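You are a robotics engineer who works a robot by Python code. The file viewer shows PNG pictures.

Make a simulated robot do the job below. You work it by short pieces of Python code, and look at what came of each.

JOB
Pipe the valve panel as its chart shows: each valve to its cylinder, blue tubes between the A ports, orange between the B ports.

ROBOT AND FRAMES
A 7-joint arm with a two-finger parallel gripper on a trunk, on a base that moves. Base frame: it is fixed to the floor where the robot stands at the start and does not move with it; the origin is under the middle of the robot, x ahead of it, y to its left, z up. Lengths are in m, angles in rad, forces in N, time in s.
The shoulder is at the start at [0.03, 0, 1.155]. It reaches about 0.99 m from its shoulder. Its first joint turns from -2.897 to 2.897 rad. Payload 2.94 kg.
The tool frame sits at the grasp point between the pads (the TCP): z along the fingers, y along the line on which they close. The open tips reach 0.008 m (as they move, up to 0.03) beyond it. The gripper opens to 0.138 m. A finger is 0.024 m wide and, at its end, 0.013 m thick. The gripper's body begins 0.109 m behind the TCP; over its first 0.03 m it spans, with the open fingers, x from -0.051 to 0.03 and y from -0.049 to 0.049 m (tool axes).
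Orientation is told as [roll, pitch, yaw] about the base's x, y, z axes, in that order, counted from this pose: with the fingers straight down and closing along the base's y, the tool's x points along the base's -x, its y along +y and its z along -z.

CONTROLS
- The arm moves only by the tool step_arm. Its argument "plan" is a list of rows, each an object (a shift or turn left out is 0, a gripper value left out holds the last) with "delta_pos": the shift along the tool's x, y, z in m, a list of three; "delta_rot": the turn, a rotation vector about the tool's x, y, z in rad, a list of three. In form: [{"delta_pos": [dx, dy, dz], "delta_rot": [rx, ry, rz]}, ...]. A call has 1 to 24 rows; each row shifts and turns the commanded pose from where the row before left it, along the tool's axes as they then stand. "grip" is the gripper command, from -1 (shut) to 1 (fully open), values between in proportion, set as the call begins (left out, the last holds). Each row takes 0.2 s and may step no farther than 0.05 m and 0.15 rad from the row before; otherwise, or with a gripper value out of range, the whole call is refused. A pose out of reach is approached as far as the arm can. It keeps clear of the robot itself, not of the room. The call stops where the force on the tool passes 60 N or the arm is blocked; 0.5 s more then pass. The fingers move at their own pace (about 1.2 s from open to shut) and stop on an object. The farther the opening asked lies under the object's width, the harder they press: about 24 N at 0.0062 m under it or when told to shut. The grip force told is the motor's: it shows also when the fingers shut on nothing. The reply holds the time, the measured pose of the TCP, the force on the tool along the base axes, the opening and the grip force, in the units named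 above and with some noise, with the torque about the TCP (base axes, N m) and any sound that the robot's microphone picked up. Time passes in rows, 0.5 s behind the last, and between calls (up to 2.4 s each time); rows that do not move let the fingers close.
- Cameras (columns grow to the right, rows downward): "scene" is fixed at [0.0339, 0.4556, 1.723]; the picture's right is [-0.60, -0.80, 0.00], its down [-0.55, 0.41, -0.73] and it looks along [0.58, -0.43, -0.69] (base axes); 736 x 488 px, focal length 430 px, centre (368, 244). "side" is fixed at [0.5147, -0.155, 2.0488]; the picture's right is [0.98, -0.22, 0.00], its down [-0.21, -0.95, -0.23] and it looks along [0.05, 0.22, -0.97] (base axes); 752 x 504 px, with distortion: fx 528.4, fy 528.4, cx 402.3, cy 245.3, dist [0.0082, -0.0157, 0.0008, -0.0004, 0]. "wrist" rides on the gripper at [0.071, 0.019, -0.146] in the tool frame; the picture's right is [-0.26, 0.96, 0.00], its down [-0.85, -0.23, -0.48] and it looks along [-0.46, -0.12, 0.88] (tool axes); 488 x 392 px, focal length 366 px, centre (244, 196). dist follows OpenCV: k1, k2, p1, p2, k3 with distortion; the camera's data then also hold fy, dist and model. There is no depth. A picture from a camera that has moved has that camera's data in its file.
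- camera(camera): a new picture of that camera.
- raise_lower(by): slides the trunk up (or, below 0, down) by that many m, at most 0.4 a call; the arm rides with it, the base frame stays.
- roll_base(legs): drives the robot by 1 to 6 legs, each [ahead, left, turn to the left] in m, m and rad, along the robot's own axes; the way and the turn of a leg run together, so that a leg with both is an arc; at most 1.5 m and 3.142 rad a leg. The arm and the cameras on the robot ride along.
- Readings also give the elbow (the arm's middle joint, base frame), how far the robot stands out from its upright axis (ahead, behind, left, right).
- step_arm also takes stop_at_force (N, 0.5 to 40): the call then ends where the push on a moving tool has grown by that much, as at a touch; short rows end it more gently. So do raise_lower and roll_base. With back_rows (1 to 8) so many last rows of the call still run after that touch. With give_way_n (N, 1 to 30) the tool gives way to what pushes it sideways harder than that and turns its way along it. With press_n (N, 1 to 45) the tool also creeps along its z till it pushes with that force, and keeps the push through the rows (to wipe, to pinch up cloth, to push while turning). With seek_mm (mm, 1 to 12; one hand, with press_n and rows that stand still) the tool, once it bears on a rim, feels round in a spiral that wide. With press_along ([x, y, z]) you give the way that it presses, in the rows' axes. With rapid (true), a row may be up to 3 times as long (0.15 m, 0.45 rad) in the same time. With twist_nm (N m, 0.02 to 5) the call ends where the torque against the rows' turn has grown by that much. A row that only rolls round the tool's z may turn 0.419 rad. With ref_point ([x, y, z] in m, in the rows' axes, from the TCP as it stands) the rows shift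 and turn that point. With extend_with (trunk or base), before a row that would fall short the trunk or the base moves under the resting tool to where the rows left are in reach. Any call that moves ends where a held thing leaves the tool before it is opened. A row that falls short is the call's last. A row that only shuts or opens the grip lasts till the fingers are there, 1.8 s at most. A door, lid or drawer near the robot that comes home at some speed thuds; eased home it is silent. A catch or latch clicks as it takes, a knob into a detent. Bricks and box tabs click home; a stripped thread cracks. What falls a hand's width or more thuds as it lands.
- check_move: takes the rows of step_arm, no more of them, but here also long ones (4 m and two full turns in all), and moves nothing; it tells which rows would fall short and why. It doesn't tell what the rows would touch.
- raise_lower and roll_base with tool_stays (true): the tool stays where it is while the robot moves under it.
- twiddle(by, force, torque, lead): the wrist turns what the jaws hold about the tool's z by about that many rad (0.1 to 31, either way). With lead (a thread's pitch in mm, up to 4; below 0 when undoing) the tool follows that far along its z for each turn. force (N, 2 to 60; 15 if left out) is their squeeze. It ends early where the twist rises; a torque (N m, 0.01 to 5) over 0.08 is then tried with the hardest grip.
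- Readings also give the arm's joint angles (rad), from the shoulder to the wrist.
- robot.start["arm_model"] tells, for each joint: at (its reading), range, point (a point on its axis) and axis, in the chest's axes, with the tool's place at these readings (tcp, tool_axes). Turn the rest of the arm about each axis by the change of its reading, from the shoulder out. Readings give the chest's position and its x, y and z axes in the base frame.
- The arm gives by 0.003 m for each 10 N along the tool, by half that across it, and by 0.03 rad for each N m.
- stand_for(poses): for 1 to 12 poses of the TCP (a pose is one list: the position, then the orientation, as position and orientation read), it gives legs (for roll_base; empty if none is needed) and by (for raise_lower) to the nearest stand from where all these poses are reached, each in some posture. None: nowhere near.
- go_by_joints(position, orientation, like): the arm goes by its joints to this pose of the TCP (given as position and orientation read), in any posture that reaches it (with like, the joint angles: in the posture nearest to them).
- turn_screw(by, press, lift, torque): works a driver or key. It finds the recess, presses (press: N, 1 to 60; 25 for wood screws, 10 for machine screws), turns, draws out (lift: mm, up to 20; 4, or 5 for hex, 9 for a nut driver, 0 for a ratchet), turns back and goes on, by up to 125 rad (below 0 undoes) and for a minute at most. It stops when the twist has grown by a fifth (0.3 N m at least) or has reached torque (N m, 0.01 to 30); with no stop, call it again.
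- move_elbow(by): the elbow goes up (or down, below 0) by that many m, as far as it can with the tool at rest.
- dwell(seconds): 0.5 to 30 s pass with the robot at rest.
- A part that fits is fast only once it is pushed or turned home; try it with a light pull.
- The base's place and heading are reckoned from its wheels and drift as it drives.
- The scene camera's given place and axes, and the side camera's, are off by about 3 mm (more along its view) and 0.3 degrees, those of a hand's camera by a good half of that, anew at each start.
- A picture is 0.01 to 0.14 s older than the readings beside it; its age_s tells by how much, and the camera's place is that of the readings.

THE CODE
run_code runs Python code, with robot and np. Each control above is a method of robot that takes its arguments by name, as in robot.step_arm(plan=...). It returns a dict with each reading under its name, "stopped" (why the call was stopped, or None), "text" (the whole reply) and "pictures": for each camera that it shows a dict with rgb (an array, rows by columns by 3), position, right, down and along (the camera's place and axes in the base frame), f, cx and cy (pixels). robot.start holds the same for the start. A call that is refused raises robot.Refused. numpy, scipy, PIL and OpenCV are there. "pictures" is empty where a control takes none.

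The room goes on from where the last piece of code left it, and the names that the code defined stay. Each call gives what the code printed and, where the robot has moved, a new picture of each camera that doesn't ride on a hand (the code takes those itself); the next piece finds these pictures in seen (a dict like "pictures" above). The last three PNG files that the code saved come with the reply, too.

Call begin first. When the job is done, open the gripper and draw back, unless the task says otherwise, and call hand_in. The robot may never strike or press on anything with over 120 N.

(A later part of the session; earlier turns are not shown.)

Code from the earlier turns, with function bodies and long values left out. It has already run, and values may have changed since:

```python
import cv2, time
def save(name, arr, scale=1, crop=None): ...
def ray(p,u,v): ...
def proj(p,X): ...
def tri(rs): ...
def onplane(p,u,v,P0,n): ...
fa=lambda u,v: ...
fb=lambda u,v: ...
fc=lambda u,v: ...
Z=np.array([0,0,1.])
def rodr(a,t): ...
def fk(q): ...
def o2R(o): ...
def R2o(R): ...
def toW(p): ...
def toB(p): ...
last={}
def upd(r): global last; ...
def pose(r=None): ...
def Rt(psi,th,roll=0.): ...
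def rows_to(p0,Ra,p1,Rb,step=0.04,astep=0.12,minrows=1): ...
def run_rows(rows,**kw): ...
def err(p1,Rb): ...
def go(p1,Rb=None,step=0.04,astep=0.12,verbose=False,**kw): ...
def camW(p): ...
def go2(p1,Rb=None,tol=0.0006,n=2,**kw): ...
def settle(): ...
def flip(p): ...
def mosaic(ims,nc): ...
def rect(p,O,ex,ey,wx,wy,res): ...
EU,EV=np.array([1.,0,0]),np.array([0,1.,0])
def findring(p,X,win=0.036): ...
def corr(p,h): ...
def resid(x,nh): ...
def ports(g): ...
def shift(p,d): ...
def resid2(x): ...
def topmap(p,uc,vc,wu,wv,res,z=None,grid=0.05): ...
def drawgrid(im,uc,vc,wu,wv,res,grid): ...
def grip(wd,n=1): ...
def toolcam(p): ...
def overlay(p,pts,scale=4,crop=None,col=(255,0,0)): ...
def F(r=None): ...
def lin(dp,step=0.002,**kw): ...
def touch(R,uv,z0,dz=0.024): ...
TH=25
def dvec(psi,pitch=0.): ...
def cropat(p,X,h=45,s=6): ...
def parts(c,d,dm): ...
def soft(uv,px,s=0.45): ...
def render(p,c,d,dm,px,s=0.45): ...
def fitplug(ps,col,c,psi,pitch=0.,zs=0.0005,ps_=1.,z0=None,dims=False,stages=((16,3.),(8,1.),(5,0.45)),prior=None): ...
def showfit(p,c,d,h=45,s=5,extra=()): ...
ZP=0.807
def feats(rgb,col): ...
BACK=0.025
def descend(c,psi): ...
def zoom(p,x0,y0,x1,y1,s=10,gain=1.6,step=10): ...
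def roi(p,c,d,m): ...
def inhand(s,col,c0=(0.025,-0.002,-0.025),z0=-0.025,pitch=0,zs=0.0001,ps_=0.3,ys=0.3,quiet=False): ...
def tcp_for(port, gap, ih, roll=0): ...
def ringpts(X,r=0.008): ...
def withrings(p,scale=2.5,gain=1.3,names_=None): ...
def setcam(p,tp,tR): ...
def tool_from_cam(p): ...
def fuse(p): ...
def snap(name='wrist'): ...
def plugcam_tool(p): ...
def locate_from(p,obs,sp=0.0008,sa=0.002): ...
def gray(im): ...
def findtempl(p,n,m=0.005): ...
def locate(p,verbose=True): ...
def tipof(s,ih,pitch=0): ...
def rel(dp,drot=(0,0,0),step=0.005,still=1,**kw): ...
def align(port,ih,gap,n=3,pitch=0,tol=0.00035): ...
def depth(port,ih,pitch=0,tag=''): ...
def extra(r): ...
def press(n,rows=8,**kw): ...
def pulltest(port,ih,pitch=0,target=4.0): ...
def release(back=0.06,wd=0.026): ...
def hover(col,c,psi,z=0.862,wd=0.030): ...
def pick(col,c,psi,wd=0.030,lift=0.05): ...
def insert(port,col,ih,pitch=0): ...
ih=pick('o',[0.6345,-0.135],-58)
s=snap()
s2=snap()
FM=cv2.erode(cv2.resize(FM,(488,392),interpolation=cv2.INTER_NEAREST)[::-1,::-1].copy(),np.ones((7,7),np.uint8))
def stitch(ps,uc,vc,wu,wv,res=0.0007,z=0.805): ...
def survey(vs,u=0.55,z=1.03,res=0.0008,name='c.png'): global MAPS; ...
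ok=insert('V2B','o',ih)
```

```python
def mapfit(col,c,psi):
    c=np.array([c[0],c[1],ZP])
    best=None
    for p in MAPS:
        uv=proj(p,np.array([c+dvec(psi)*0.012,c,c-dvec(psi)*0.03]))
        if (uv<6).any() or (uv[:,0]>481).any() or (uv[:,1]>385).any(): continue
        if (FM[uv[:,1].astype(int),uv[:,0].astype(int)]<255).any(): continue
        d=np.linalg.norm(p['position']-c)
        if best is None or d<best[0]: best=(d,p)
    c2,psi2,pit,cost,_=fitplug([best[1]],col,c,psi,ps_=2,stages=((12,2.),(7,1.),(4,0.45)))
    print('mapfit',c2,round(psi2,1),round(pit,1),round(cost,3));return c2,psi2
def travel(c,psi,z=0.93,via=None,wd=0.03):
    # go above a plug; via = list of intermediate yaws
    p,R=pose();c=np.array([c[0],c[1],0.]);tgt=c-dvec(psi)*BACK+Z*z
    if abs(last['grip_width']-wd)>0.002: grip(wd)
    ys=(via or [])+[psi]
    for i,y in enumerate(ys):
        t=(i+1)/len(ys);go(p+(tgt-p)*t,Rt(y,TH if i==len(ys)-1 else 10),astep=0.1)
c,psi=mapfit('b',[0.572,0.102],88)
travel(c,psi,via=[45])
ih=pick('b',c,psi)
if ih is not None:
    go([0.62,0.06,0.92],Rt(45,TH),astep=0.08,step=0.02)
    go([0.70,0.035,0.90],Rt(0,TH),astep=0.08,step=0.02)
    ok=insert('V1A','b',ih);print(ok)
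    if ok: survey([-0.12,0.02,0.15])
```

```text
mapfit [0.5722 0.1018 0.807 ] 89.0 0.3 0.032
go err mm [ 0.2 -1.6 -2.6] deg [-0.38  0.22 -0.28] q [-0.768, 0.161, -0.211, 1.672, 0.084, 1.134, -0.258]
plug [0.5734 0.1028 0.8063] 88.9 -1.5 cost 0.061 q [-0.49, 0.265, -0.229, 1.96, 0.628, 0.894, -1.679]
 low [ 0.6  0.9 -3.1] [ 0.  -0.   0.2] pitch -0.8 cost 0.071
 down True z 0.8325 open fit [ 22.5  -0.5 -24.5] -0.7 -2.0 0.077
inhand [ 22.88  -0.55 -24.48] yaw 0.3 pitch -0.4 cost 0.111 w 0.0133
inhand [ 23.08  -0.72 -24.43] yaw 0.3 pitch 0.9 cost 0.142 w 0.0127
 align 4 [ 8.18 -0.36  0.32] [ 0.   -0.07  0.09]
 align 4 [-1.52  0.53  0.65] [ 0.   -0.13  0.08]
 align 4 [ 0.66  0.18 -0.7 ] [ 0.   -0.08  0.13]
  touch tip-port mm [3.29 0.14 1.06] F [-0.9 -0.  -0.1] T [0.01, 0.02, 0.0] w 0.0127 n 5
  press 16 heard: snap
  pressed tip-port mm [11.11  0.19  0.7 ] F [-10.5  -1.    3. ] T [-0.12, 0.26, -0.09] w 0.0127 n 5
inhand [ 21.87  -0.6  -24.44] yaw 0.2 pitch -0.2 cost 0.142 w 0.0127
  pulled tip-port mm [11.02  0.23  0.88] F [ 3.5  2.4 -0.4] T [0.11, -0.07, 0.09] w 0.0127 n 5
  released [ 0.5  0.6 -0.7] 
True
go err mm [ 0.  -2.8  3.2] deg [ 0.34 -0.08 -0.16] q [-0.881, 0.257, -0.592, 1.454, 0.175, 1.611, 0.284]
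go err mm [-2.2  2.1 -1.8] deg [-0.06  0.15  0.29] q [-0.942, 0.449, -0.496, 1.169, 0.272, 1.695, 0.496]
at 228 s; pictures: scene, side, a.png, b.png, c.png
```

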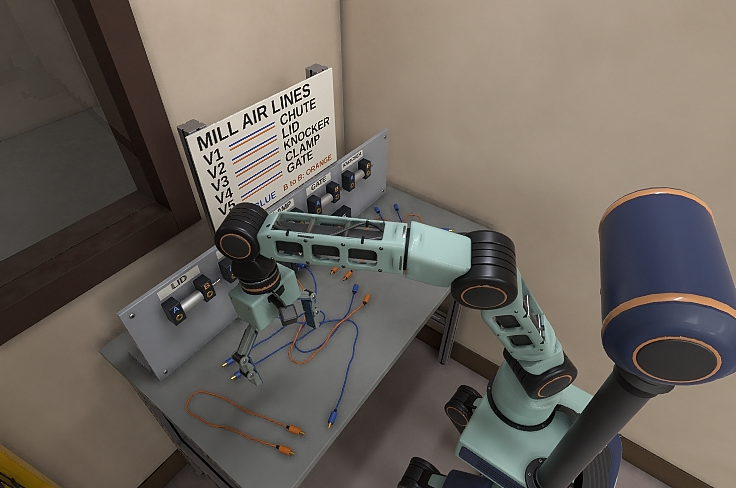

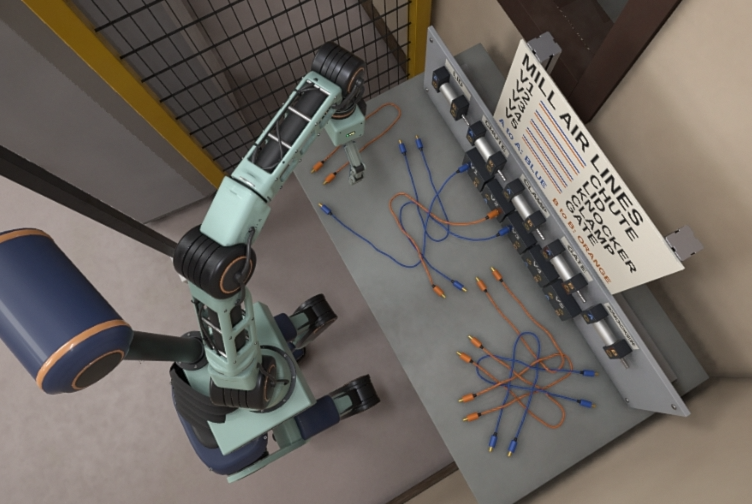

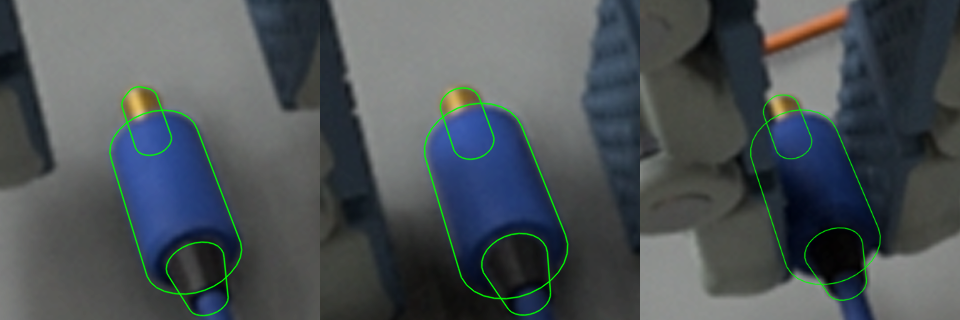

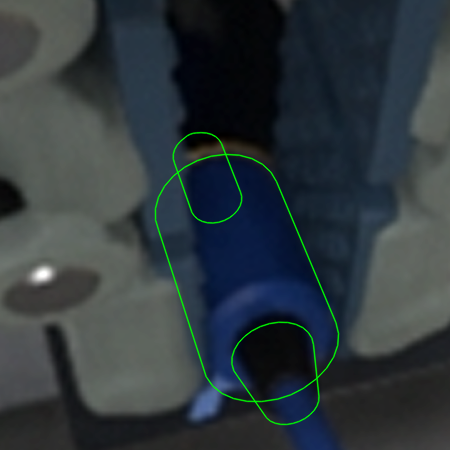

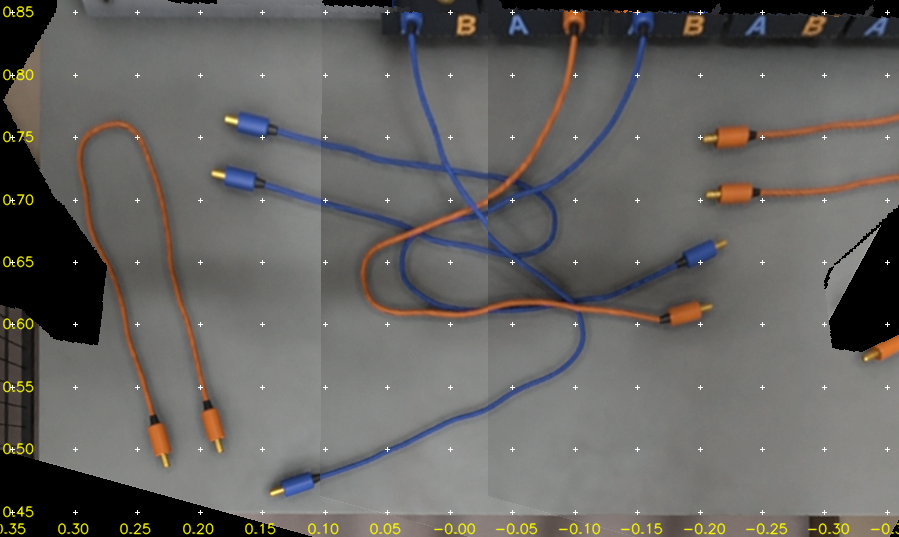

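```python
c,psi=mapfit('b',[0.763,0.17],78)
go([0.62,0.12,0.98],Rt(40,10),grip=-0.565)
travel(c-[0.03,0,0],psi,z=0.90)
ih=pick('b',c,psi)
if ih is not None:
    go([0.71,0.10,0.93],Rt(55,TH),astep=0.08,step=0.02)
    go([0.70,-0.05,0.93],Rt(0,TH),astep=0.08,step=0.02)
    go([0.745,-0.057,0.90],Rt(0,TH),astep=0.08,step=0.02)
    save('b.png',withrings(snap(),1.6))
```

```text
mapfit [0.7609 0.1693 0.8072] 77.7 1.2 0.039
plug [0.7617 0.1703 0.8069] 77.1 0.8 cost 0.056 q [-0.442, 0.721, -0.187, 1.225, 0.578, 1.045, -1.304]
 low [ 1.7  0.2 -2.8] [-0.1 -0.2 -0.3] pitch 1.6 cost 0.069
 down True z 0.8329 open fit [ 23.   -0.4 -24.5] -0.2 0.2 0.065
inhand [ 23.42  -0.4  -24.47] yaw 0.2 pitch 0.1 cost 0.115 w 0.0128
go err mm [ 1.3 -0.8  2.9] deg [-0.36 -0.42 -0.4 ] q [-0.709, 0.414, -0.628, 1.716, 0.284, 0.672, -0.021]
at 245 s; pictures: scene, side, a.png, b.png
```

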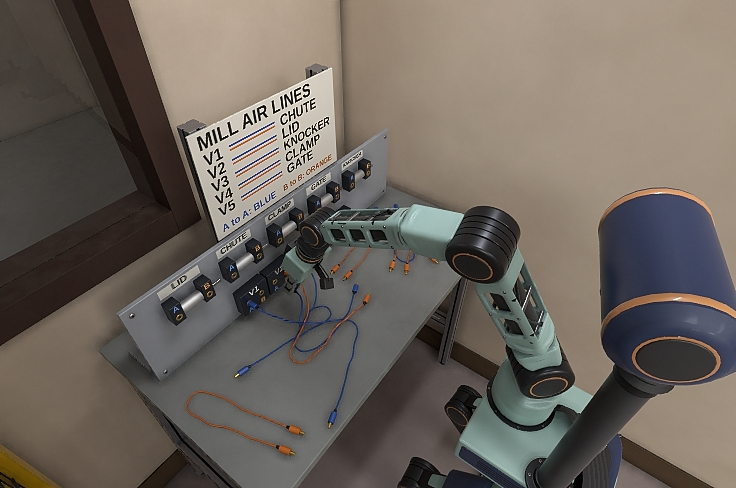

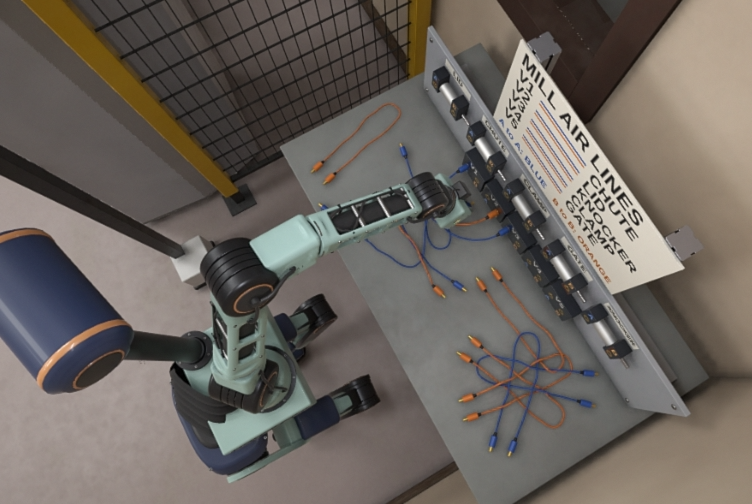

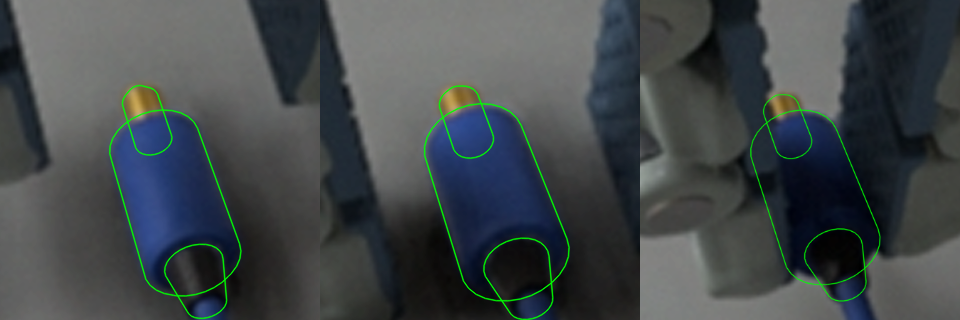

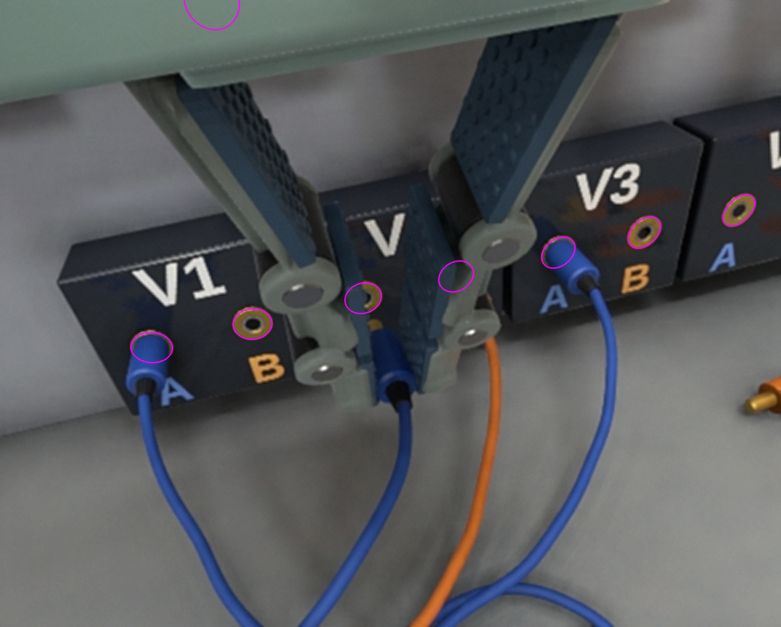

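```python
ok=insert('V2A','b',ih);print(ok)
if ok: survey([-0.12,0.02,0.15])
```

```text
go err mm [-1.3  0.5 -2.9] deg [-0.26  0.1   0.22] q [-0.648, 0.492, -0.592, 1.648, 0.328, 0.658, -0.045]
inhand [ 23.46  -0.77 -24.41] yaw -0.0 pitch 1.2 cost 0.133 w 0.0131
 align 6 [ 8.16  0.35 -1.51] [-0.    0.1   0.15]
 align 6 [ 0.34 -0.01  0.66] [-0.    0.15  0.16]
  touch tip-port mm [3.4  0.21 0.38] F [ 0.5 -0.1 -1. ] T [0.0, -0.03, -0.04] w 0.0126 n 6
  press 16 heard: snap
  pressed tip-port mm [11.21  0.21  0.23] F [-10.4  -0.4   2.8] T [-0.09, 0.31, -0.02] w 0.0126 n 7
inhand [ 22.33  -0.64 -24.43] yaw -0.2 pitch 0.2 cost 0.124 w 0.0126
  pulled tip-port mm [11.07  0.23  0.35] F [ 4.8  0.5 -0.4] T [0.02, -0.08, 0.04] w 0.0126 n 6
  released [0.2 0.  0.1] 
True
go err mm [ 0.   3.  -0.2] deg [-0.26 -0.06 -0.07] q [-0.923, 0.049, -0.691, 1.824, -0.089, 0.848, 0.286]
go err mm [-0.1 -1.1 -4.1] deg [-0.06 -0.25  0.01] q [-0.742, 0.159, -0.737, 1.562, 0.108, 1.606, -0.003]
at 267 s; pictures: scene, side, b.png, c.png
```

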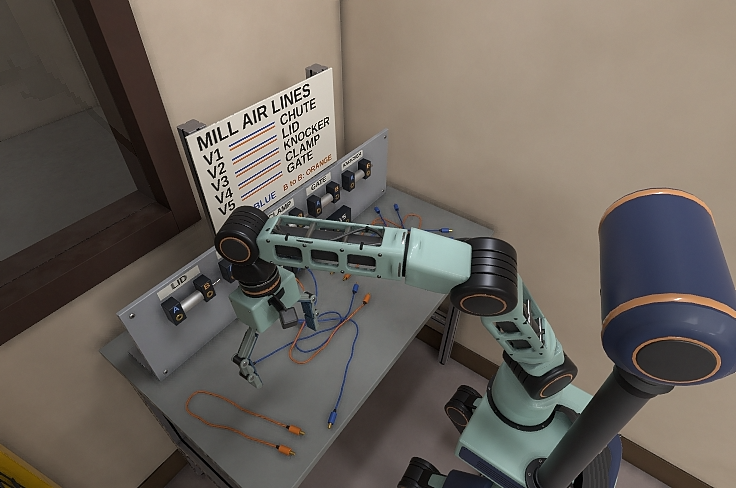

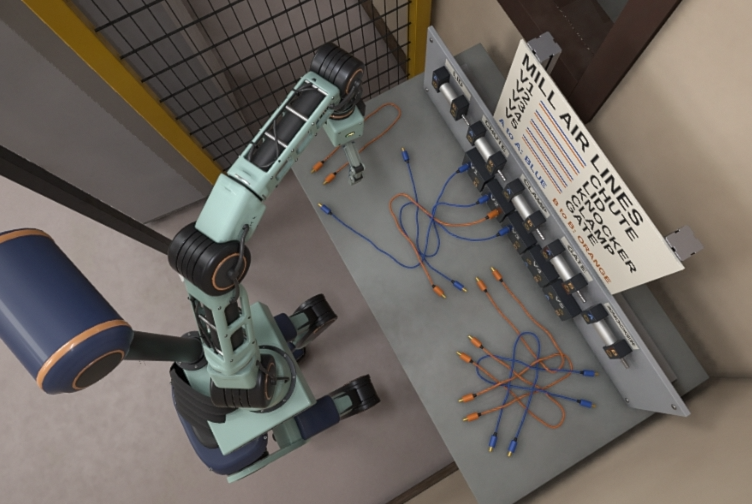

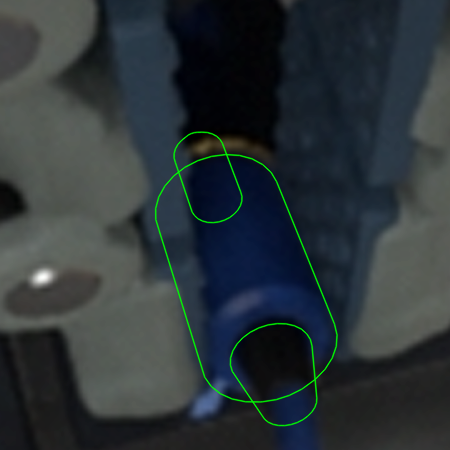

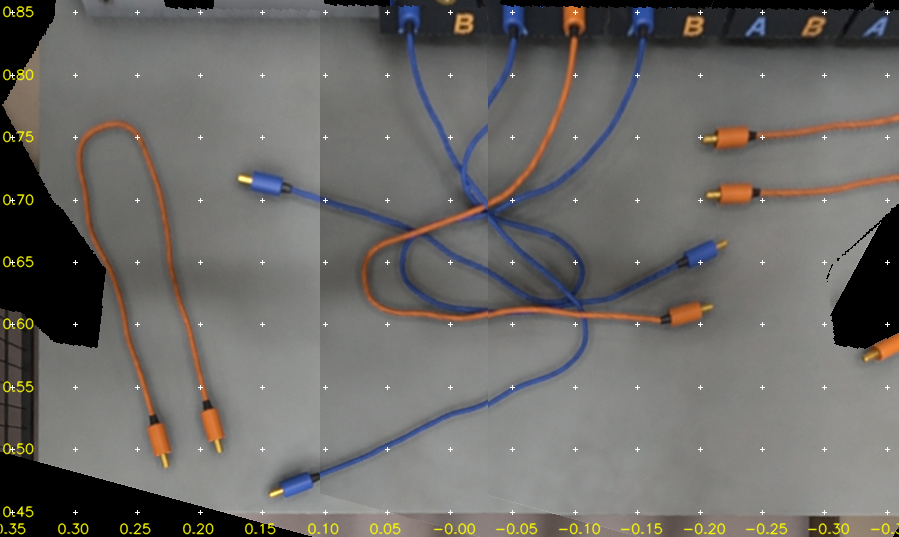

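```python
c,psi=mapfit('o',[0.497,0.228],190)
grip(0.03)
travel(c,psi,via=[60,120],z=0.93)
print(last['joint angles'])
p=c-dvec(psi)*BACK;p[2]=0.83
print(robot.check_move(plan=rows_to(*pose(),p,Rt(psi,TH)))['text'])
ih=pick('o',c,psi)
```

```text
mapfit [0.4965 0.2291 0.8072] 195.6 2.8 0.021
[-0.719, 0.806, 0.038, 0.873, 0.18, 1.85, -2.653]
every row is in reach
plug [0.4969 0.2304 0.8061] 194.8 0.7 cost 0.064 q [-0.738, 0.829, 0.007, 1.021, 0.185, 1.684, -2.686]
 low [ 0.8  0.7 -3.9] [0.2 0.1 0.2] pitch 1.2 cost 0.079
 down True z 0.8314 open fit [ 22.9   0.1 -24.5] -0.1 0.1 0.097
inhand [ 22.74  -0.88 -24.48] yaw -0.2 pitch -0.1 cost 0.123 w 0.0127
at 285 s; pictures: scene, side, a.png
```

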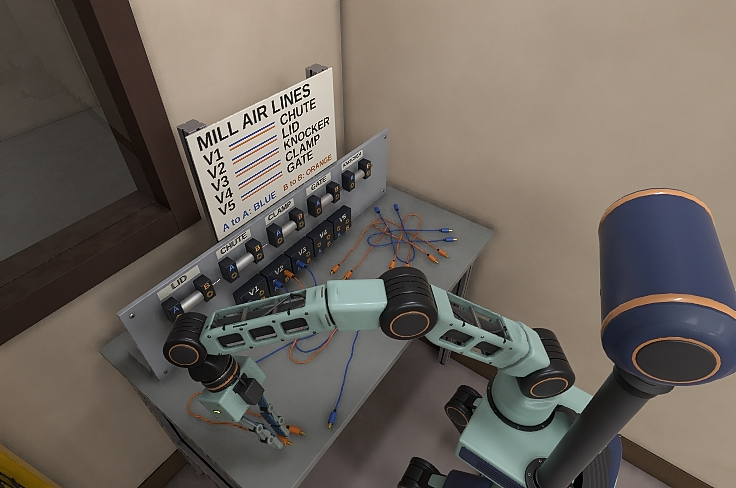

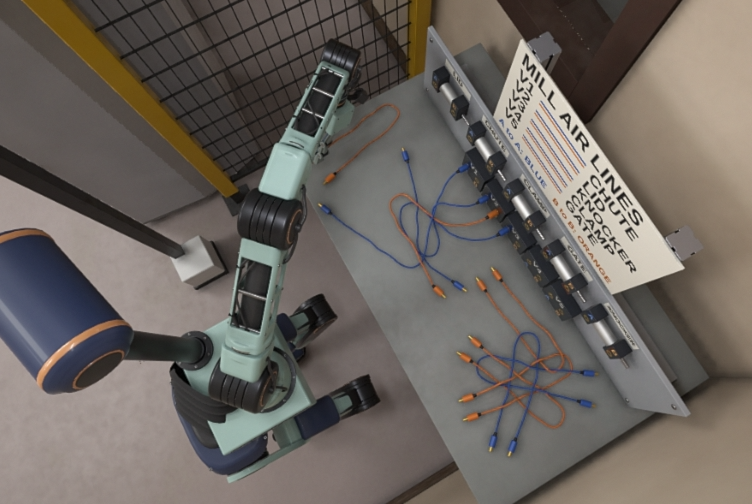

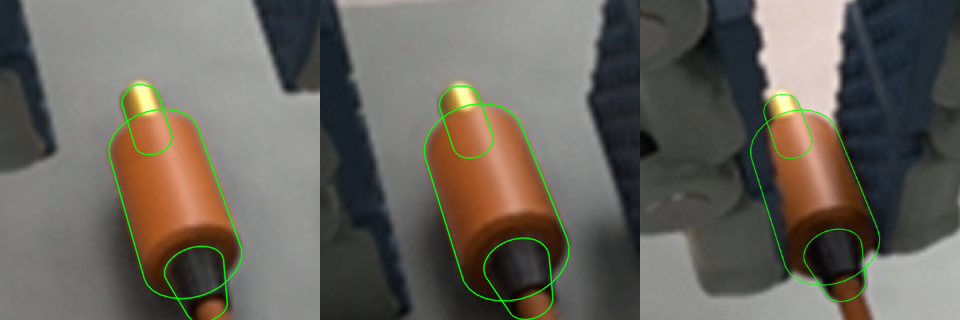

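```python
go([0.56,0.24,0.97],Rt(150,TH),astep=0.07,step=0.02)
go([0.61,0.24,1.0],Rt(85,TH),astep=0.07,step=0.02)
a1=snap('scene')
go([0.66,0.19,1.0],Rt(25,TH),astep=0.07,step=0.02)
a2=snap('scene')
go([0.69,0.08,0.97],Rt(0,TH),astep=0.07,step=0.02)
a3=snap('scene')
save('a.png',np.hstack([a['rgb'][220:488,120:420] for a in (a1,a2,a3)]),1.6)
```

```text
at 297 s; pictures: scene, side, a.png
```

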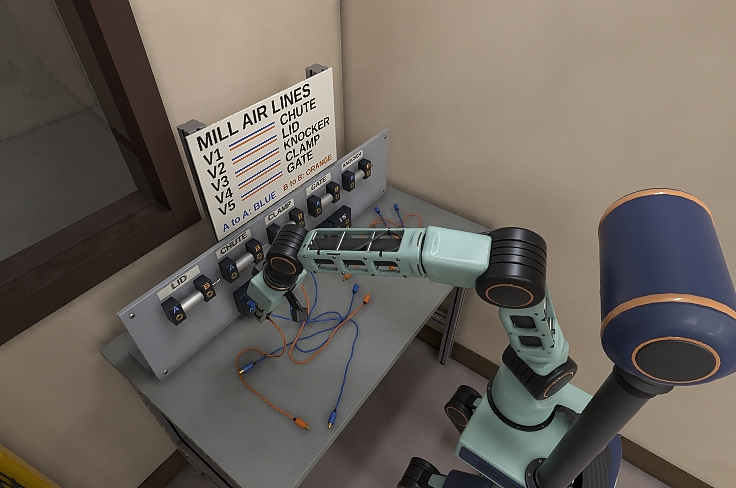

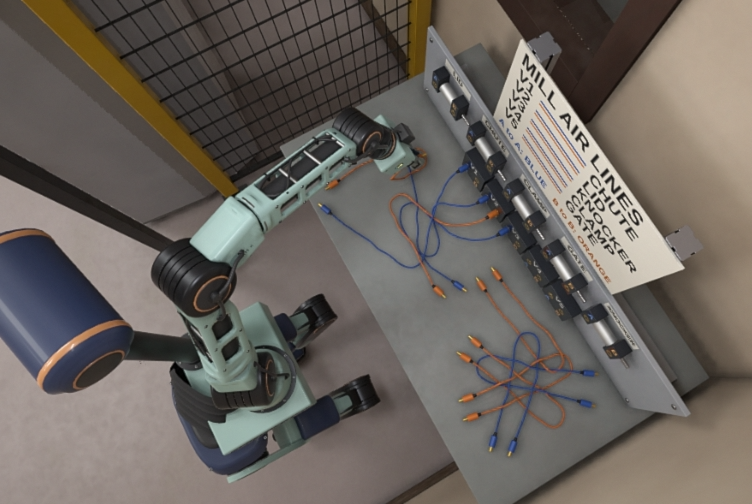

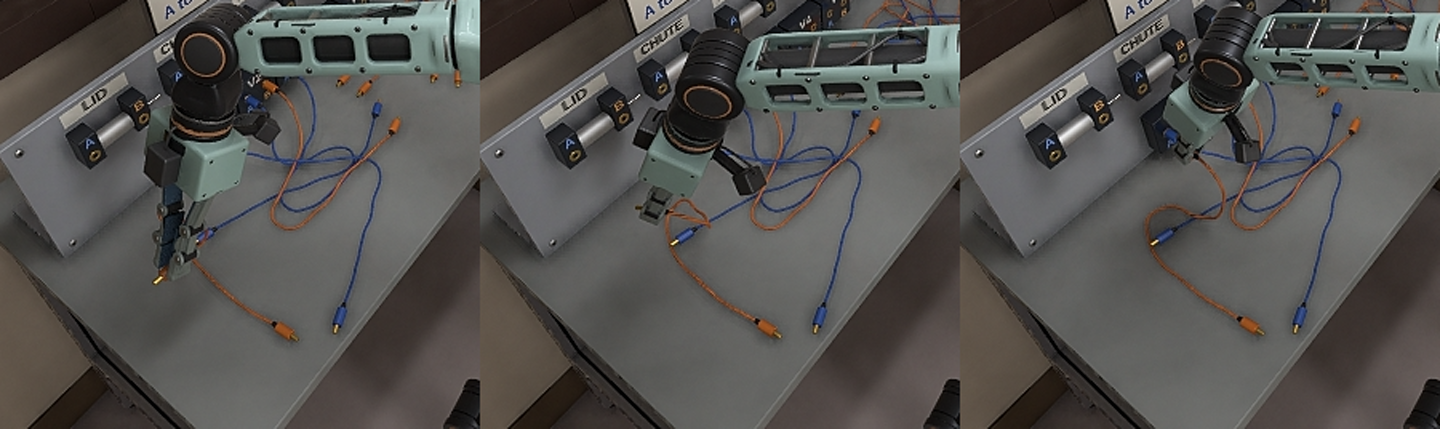

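```python
go([0.745,-0.009,0.92],Rt(0,TH),astep=0.07,step=0.02)
save('a.png',withrings(snap(),1.4))
ok=insert('V1B','o',ih);print(ok)
if ok: survey([-0.12,0.02,0.15])
```

```text
inhand [ 22.87  -0.59 -24.41] yaw 0.2 pitch 1.2 cost 0.136 w 0.013
 align 1 [ 7.53 -0.38  0.01] [ 0.   -0.09 -0.1 ]
 align 1 [-0.76  0.1   1.47] [ 0.   -0.22 -0.09]
 align 1 [ 0.57  0.26 -0.54] [ 0.   -0.1  -0.09]
FEW FEATURES
  touch tip-port mm [ 2.65 -0.25  1.2 ] F [-0.2  1.2  0.7] T [-0.01, 0.02, -0.03] w 0.013 n 1
  press 16 heard: snap
  pressed tip-port mm [10.54 -0.03  0.61] F [-9.9 -0.9  2.9] T [-0.11, 0.25, -0.04] w 0.013 n 2
inhand [ 21.63  -0.5  -24.44] yaw -0.1 pitch 0.1 cost 0.148 w 0.013
  pulled tip-port mm [10.69 -0.11  0.56] F [4.5 1.6 1.7] T [0.06, -0.14, 0.03] w 0.013 n 2
  released [0.2 0.6 0.4] 
True
go err mm [-1.2 -3.2 -0.9] deg [ 0.06 -0.48 -0.12] q [-0.855, 0.185, -0.881, 1.564, 0.138, 1.609, -0.035]
go err mm [ 2.1  2.  -0.9] deg [0.11 0.04 0.04] q [-0.991, 0.269, -0.747, 1.452, 0.213, 1.628, 0.244]
at 321 s; pictures: scene, side, a.png, b.png, c.png
```

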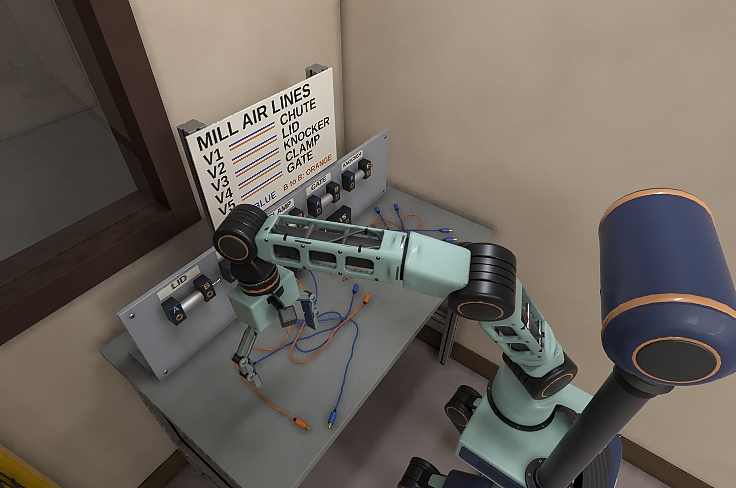

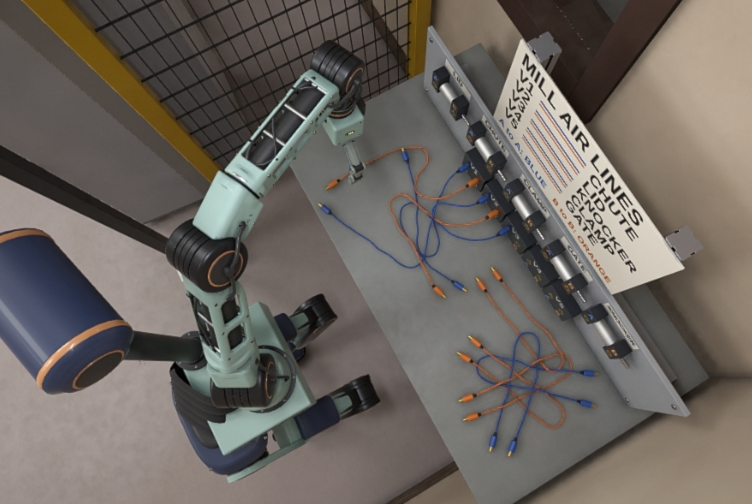

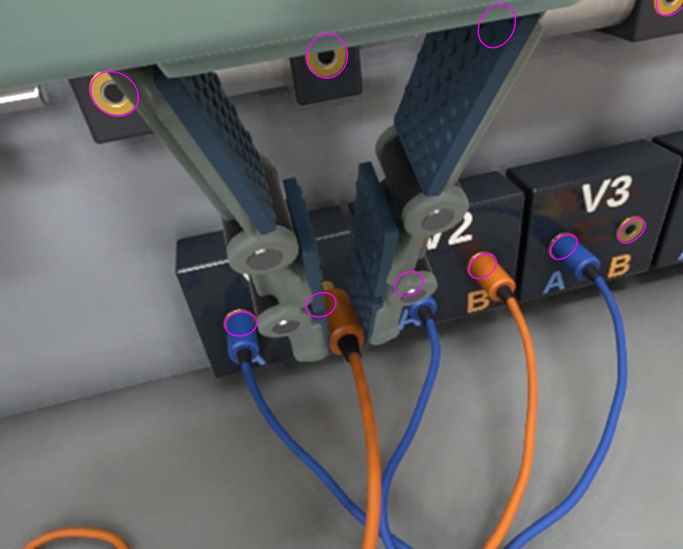

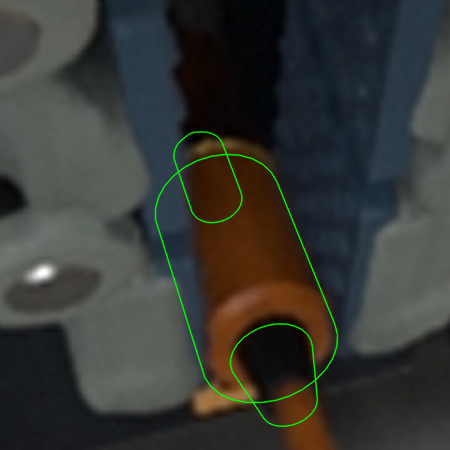

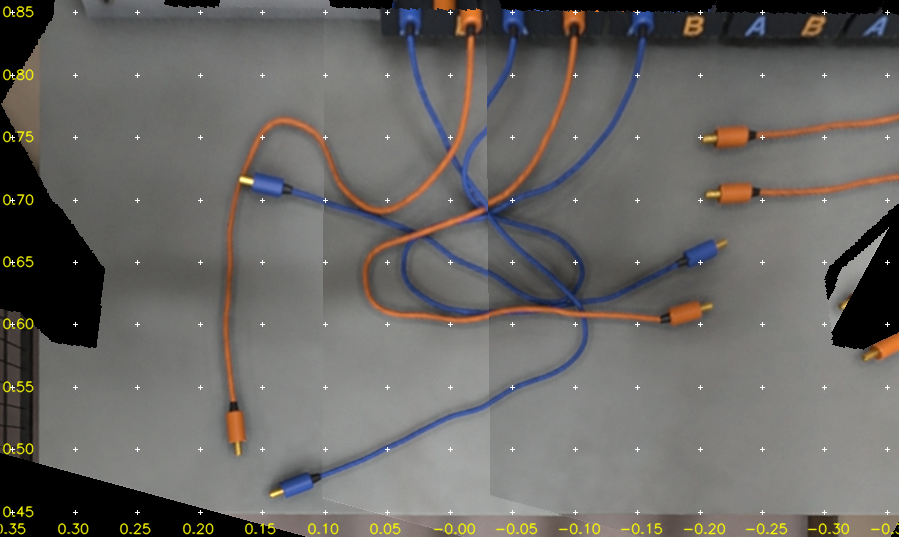

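```python
c,psi=mapfit('b',[0.7145,0.158],77)
go([0.62,0.12,0.98],Rt(40,10),grip=-0.565)
travel(c-[0.01,0,0],psi,z=0.90)
ih=pick('b',c,psi,wd=0.028)
if ih is not None:
    go([0.70,0.16,0.96],Rt(55,TH),astep=0.08,step=0.015)
    print(F())
    go([0.72,0.20,1.0],Rt(0,TH),astep=0.08,step=0.015)
    settle();print(F())
    save('b.png',withrings(snap(),1.4))
```

```text
mapfit [0.7131 0.1575 0.8073] 78.3 0.5 0.062
plug [0.7141 0.1582 0.8071] 78.4 2.5 cost 0.049 q [-0.572, 0.599, -0.347, 1.468, 0.696, 0.993, -1.426]
 low [ 1.5  0.9 -3.6] [-0.2 -0.1  0.2] pitch 3.0 cost 0.056
 down True z 0.8318 open fit [ 23.7   0.2 -24.4] 0.1 2.1 0.053
inhand [ 23.45  -0.45 -24.44] yaw 0.4 pitch 0.4 cost 0.111 w 0.013
[ 0.3589 -0.5303 -0.5   ]
[-0.0823  0.0046 -0.34  ]
at 338 s; pictures: scene, side, a.png, b.png
```

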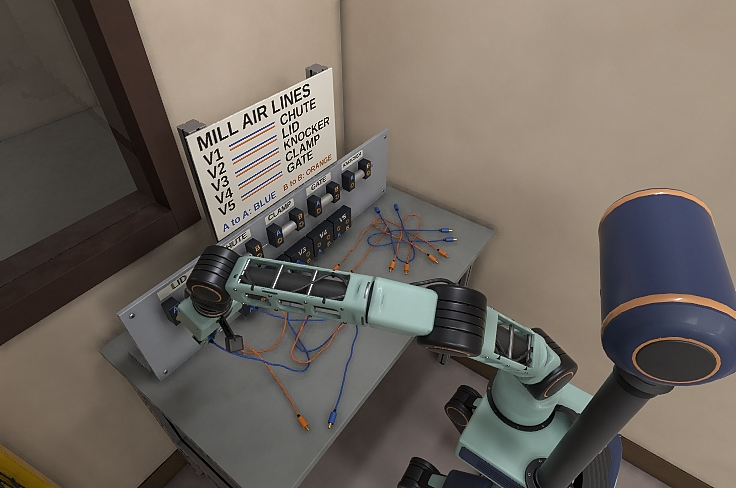

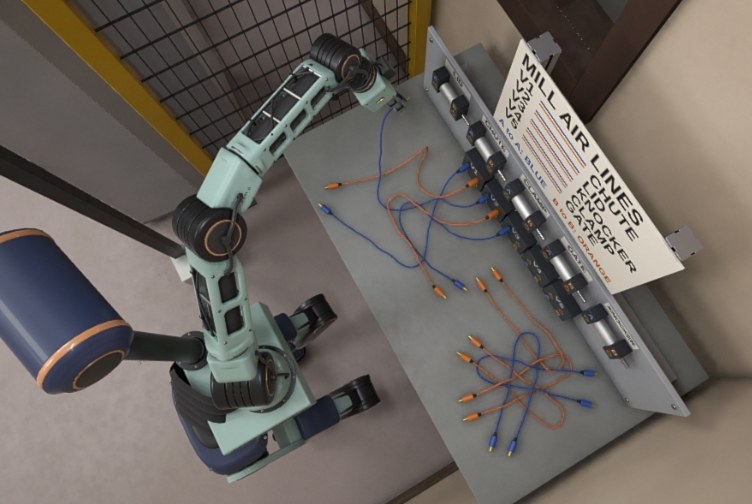

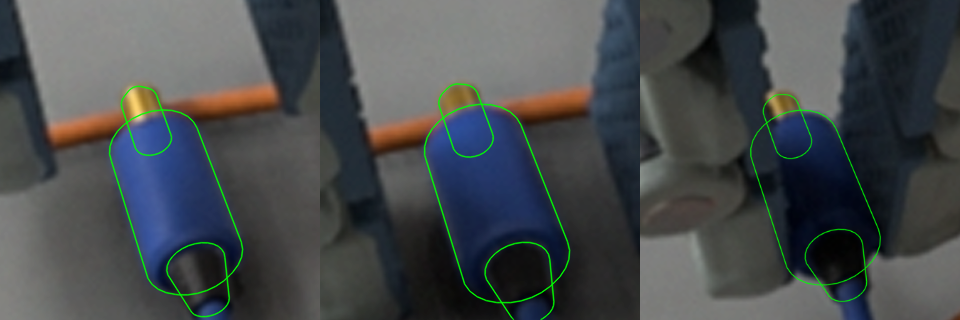

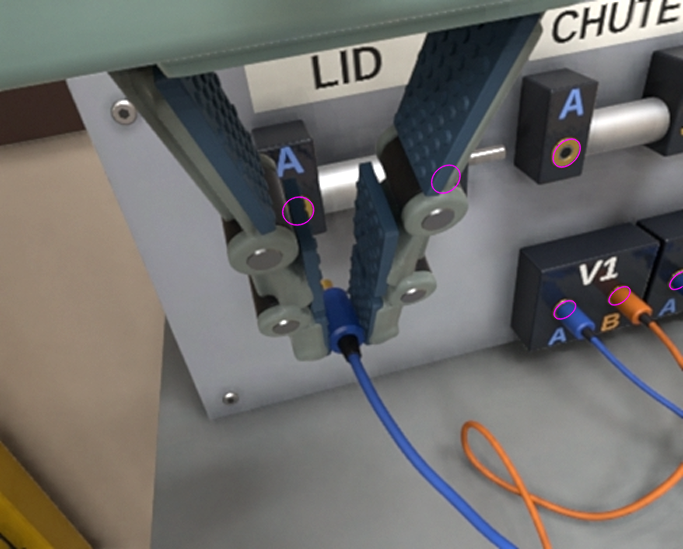

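```python
ok=insert('LIDA','b',ih);print(ok)
if ok: survey([0.13,0.0,-0.14],z=1.05)
```

```text
inhand [ 23.68  -0.79 -24.4 ] yaw -0.0 pitch 1.5 cost 0.151 w 0.013
 align 5 [ 8.48 -2.13 -1.07] [-0.    0.23  0.09]
 align 4 [ 0.27  1.62 -0.47] [ 0.   -0.36  0.35]
 align 3 [ 0.07 -0.46  0.06] [ 0.   -0.02 -0.16]
  touch tip-port mm [ 3.82 -0.3  -0.69] F [ 0.8 -0.5 -0.9] T [0.04, -0.02, 0.03] w 0.013 n 3
  press 16 heard: snap
  pressed tip-port mm [11.62 -0.04 -0.57] F [-10.2  -2.7  -0. ] T [-0.17, 0.4, -0.08] w 0.013 n 2
inhand [ 22.7   -0.91 -24.43] yaw -0.3 pitch 0.7 cost 0.129 w 0.013
  pulled tip-port mm [11.75 -0.19 -0.56] F [5.5 0.2 0. ] T [0.07, -0.12, 0.01] w 0.013 n 3
  released [-0.8  0.5  0.3] 
True
go err mm [ 1.1  0.5 -4. ] deg [-0.06  0.04 -0.11] q [-0.878, 0.182, -0.967, 1.517, 0.136, 1.66, -0.093]
at 361 s; pictures: scene, side, b.png, c.png
```

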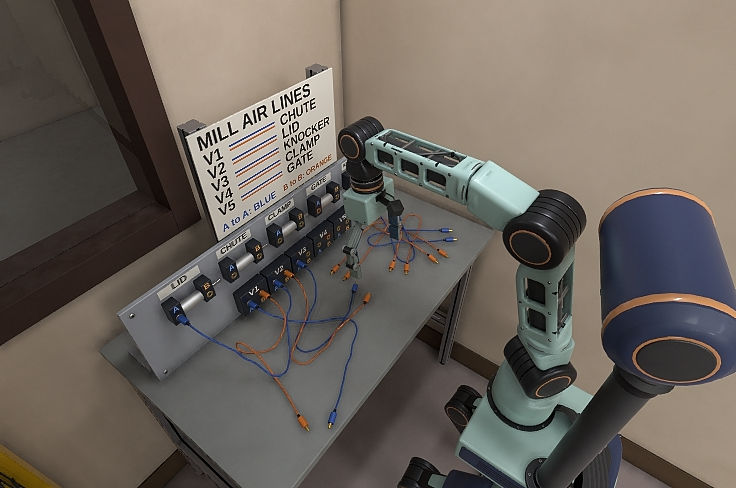

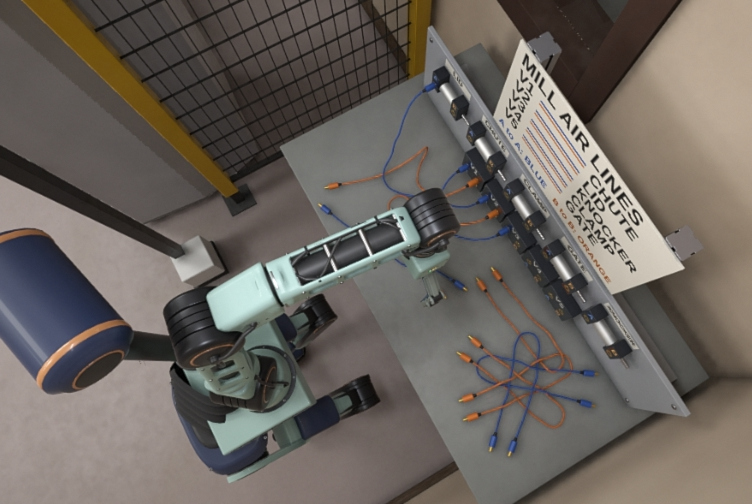

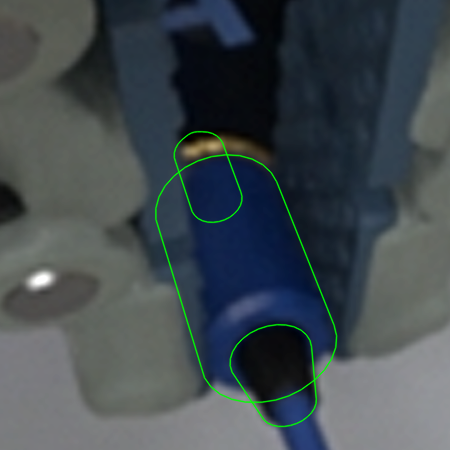

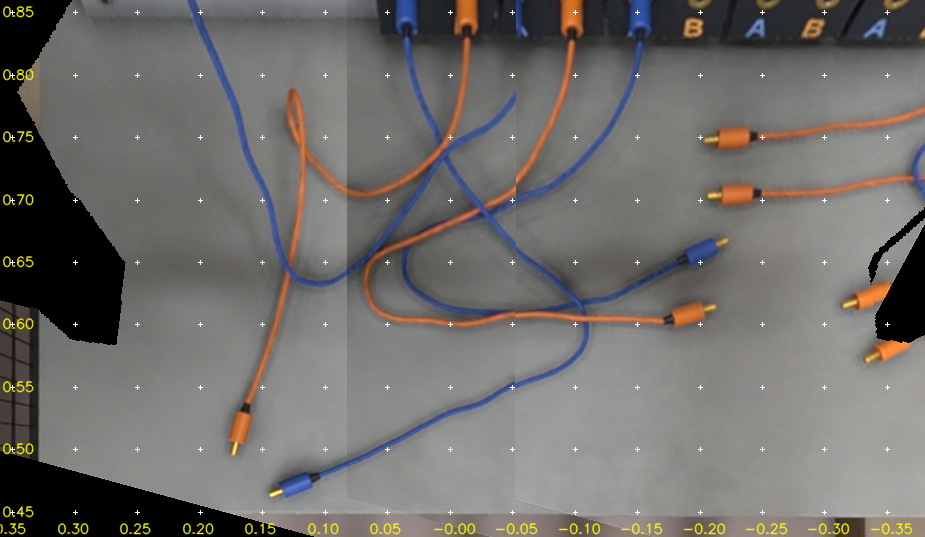

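```python
c,psi=mapfit('o',[0.611,-0.203],-75)
travel(c,psi,z=0.92,via=[-35])
ih=pick('o',c,psi,wd=0.028)
if ih is not None:
    go([0.60,-0.13,0.98],Rt(-55,TH),astep=0.08,step=0.02)
    go([0.64,0.02,1.02],Rt(-10,TH),astep=0.08,step=0.02)
    go([0.72,0.12,1.01],Rt(0,TH),astep=0.08,step=0.02)
    settle();print(F())
    save('a.png',withrings(snap(),1.2))
    if np.linalg.norm(F())<2:
        ok=insert('LIDB','o',ih);print(ok)
        if ok: survey([0.13,0.0,-0.14],z=1.05)
```

```text
mapfit [ 0.6112 -0.2014  0.8073] -74.1 1.6 0.043
plug [ 0.612  -0.1989  0.8071] -73.6 1.0 cost 0.062 q [-1.014, 0.393, -0.944, 1.967, -0.145, 0.873, 1.499]
 low [ 1.1  0.5 -4.4] [-0.1  0.5  0.1] pitch 0.8 cost 0.075
 down True z 0.8315 open fit [ 24.7  -0.4 -24.4] -0.6 0.8 0.075
inhand [ 24.82  -0.57 -24.43] yaw -0.1 pitch 0.4 cost 0.094 w 0.0133
STOPPED: stopped in row 10: the arm was blocked (arm near the robot's body); the commanded pose is now the measured one
go err mm [ 8.6 33.6  7.2] deg [ 0.35  0.3  10.12] q [-1.098, 0.084, -0.658, 1.754, -0.305, 1.028, 0.916]
[ 0.2856  0.4139 -0.13  ]
inhand [ 24.88  -0.73 -24.41] yaw 0.0 pitch 1.3 cost 0.132 w 0.013
 align 5 [8.88 0.33 0.22] [ 0.    0.09 -0.2 ]
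 align 5 [-0.27  0.09  0.37] [ 0.   -0.04 -0.29]
  touch tip-port mm [ 4.06 -0.   -0.64] F [ 1.4 -0.1  0.4] T [0.04, -0.04, 0.07] w 0.0126 n 5
  press 16 heard: snap | stops so far: 1
  pressed tip-port mm [10.95  0.16 -0.58] F [-10.3  -1.1   0.6] T [-0.21, 0.44, -0.1] w 0.0133 n 5
inhand [ 24.25  -0.88 -24.42] yaw -0.5 pitch 0.8 cost 0.156 w 0.0133
  pulled tip-port mm [10.81  0.13 -0.43] F [ 3.4  1.9 -0.3] T [0.08, -0.06, 0.07] w 0.0133 n 5
  released [ 0.9 -0.3  0.2] stops so far: 1
True
go err mm [-0.7 -3.2 -1.9] deg [-0.1   0.11 -0.05] q [-1.007, 0.278, -0.475, 1.401, -0.119, 1.115, 0.597]
go err mm [-1.1  2.7 -1.1] deg [-0.17  0.04  0.2 ] q [-0.709, 0.209, -0.435, 1.421, 0.129, 1.663, 0.279]
at 403 s; pictures: scene, side, a.png, b.png, c.png
```

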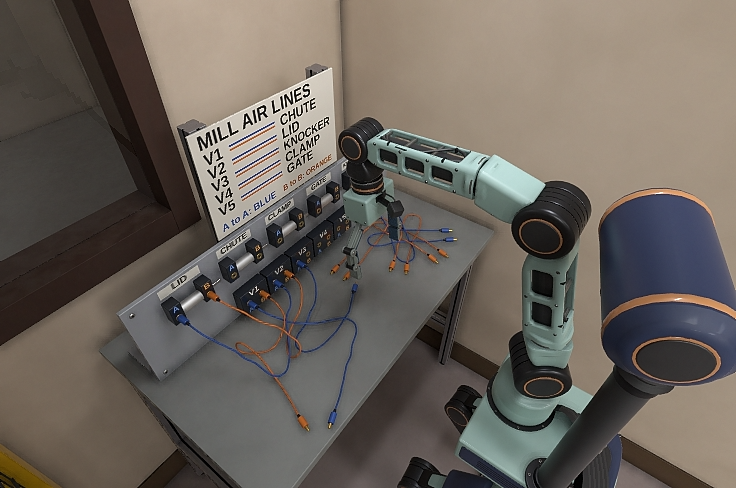

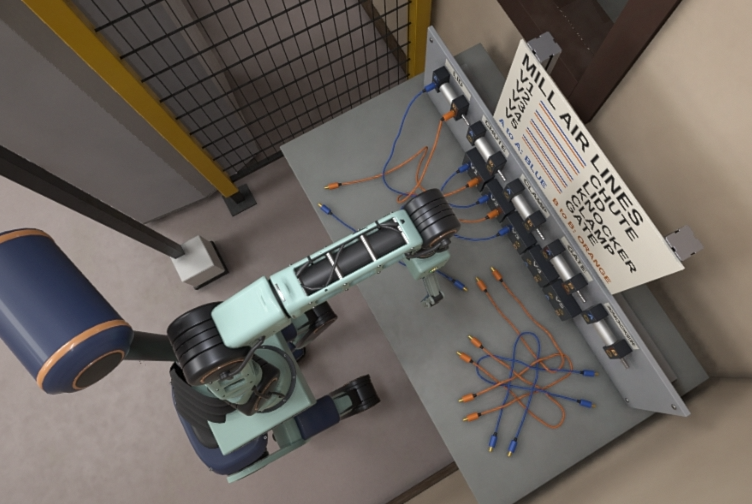

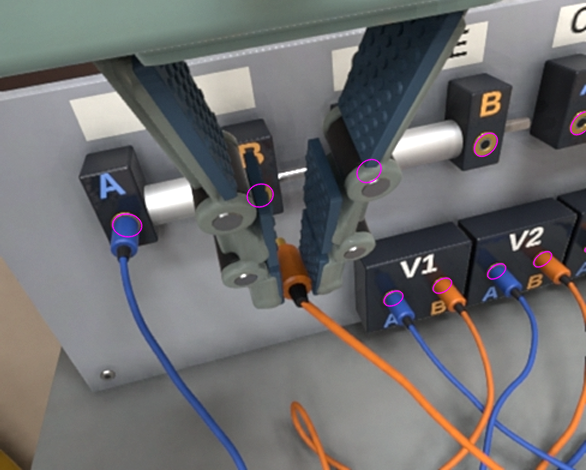

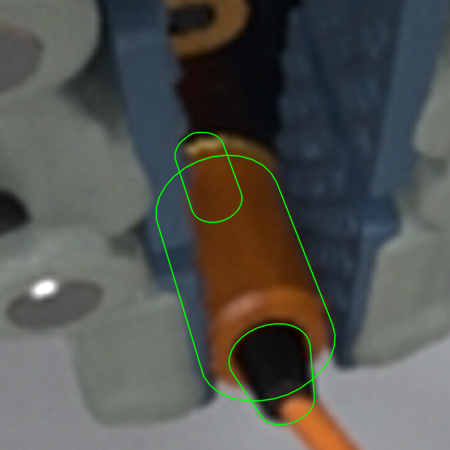

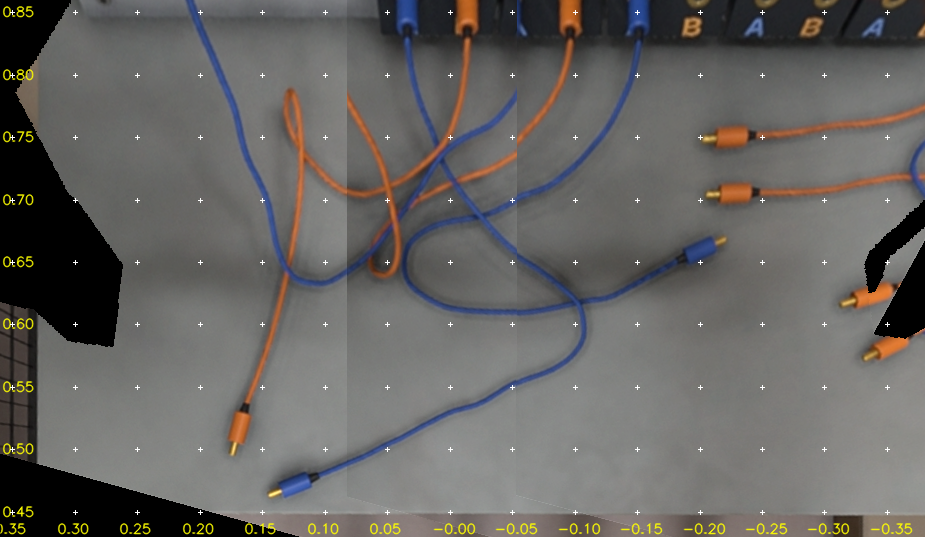

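```python
class Halt(Exception): pass
def go(p1,Rb=None,step=0.04,astep=0.12,verbose=False,**kw):
    p0,Ra=pose();p1=np.array(p1,float)
    if Rb is None:Rb=Ra
    rows=rows_to(p0,Ra,p1,Rb,step,astep)
    if len(rows)>2:
        t=robot.check_move(plan=rows_to(p0,Ra,p1,Rb,0.05,0.15)[:24])['text']
        if 'every row is in reach' not in t: raise Halt(t)
    r=run_rows(rows,**kw)
    e,a=err(p1,Rb)
    if verbose or np.linalg.norm(e)>0.006 or np.linalg.norm(a)>0.03: print('go err mm',np.round(e*1000,1),'deg',np.round(np.degrees(a),2),'q',r['joint angles'])
    if r['stopped'] and 'stop_at_force' not in kw: raise Halt(r['stopped'])
    return r
c,psi=mapfit('b',[0.468,0.135],110)
go([0.56,0.03,1.0],Rt(30,0),grip=-0.594)
travel(c,psi,z=0.92,via=[70],wd=0.028)
ih=pick('b',c,psi,wd=0.028)
if ih is not None:
    go([0.55,0.10,0.97],Rt(85,TH),astep=0.08,step=0.02)
    go([0.66,0.06,1.02],Rt(35,TH),astep=0.08,step=0.02)
    go([0.73,0.051,1.01],Rt(0,TH),astep=0.08,step=0.02)
    settle();print(F(),last['joint angles'])
    save('a.png',withrings(snap(),1.2))
    if np.linalg.norm(F())<2:
        ok=insert('CHUTEA','b',ih);print(ok)
        if ok: survey([0.13,0.0,-0.14],z=1.05,u=0.57)
```

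```text
mapfit [0.4677 0.1354 0.8071] 111.4 1.0 0.026
plug [0.4686 0.1353 0.8062] 111.9 0.8 cost 0.059 q [-0.668, 0.187, -0.262, 2.073, 0.607, 0.963, -1.906]
 low [ 1.1 -0.5 -4.1] [ 0.4 -0.1  0.2] pitch 1.1 cost 0.061
 down True z 0.8321 open fit [ 23.    0.1 -24.5] -0.2 0.4 0.071
inhand [ 23.06  -0.46 -24.44] yaw 0.2 pitch 0.4 cost 0.084 w 0.0132
[-0.0438 -0.4785  0.23  ] [-0.866, 0.377, -0.588, 1.412, 0.073, 0.998, 0.328]
inhand [ 22.6   -0.61 -24.39] yaw 0.3 pitch 1.1 cost 0.126 w 0.0132
 align 7 [ 9.24 -0.85  1.29] [ 0.   -0.18  0.22]
 align 6 [ 0.25 -0.95  0.55] [ 0.   -0.25  0.22]
 align 6 [-0.52 -0.26 -0.4 ] [ 0.   -0.23  0.21]
  touch tip-port mm [ 4.39 -0.2   0.16] F [1.7 1.3 0.7] T [0.04, -0.04, 0.0] w 0.0132 n 5
  press 16 heard: snap | stops so far: 1
  pressed tip-port mm [11.15 -0.    0.1 ] F [-10.3  -0.3   0.6] T [-0.09, 0.34, -0.03] w 0.0132 n 5
inhand [ 22.17  -0.61 -24.45] yaw -0.2 pitch 0.3 cost 0.143 w 0.0132
  pulled tip-port mm [11.11  0.02  0.24] F [ 3.5  3.1 -1.4] T [0.08, -0.01, 0.05] w 0.0132 n 5
  released [-0.4  0.2 -0.8] stops so far: 1
True
at 446 s; pictures: scene, side, a.png, b.png, c.png
```

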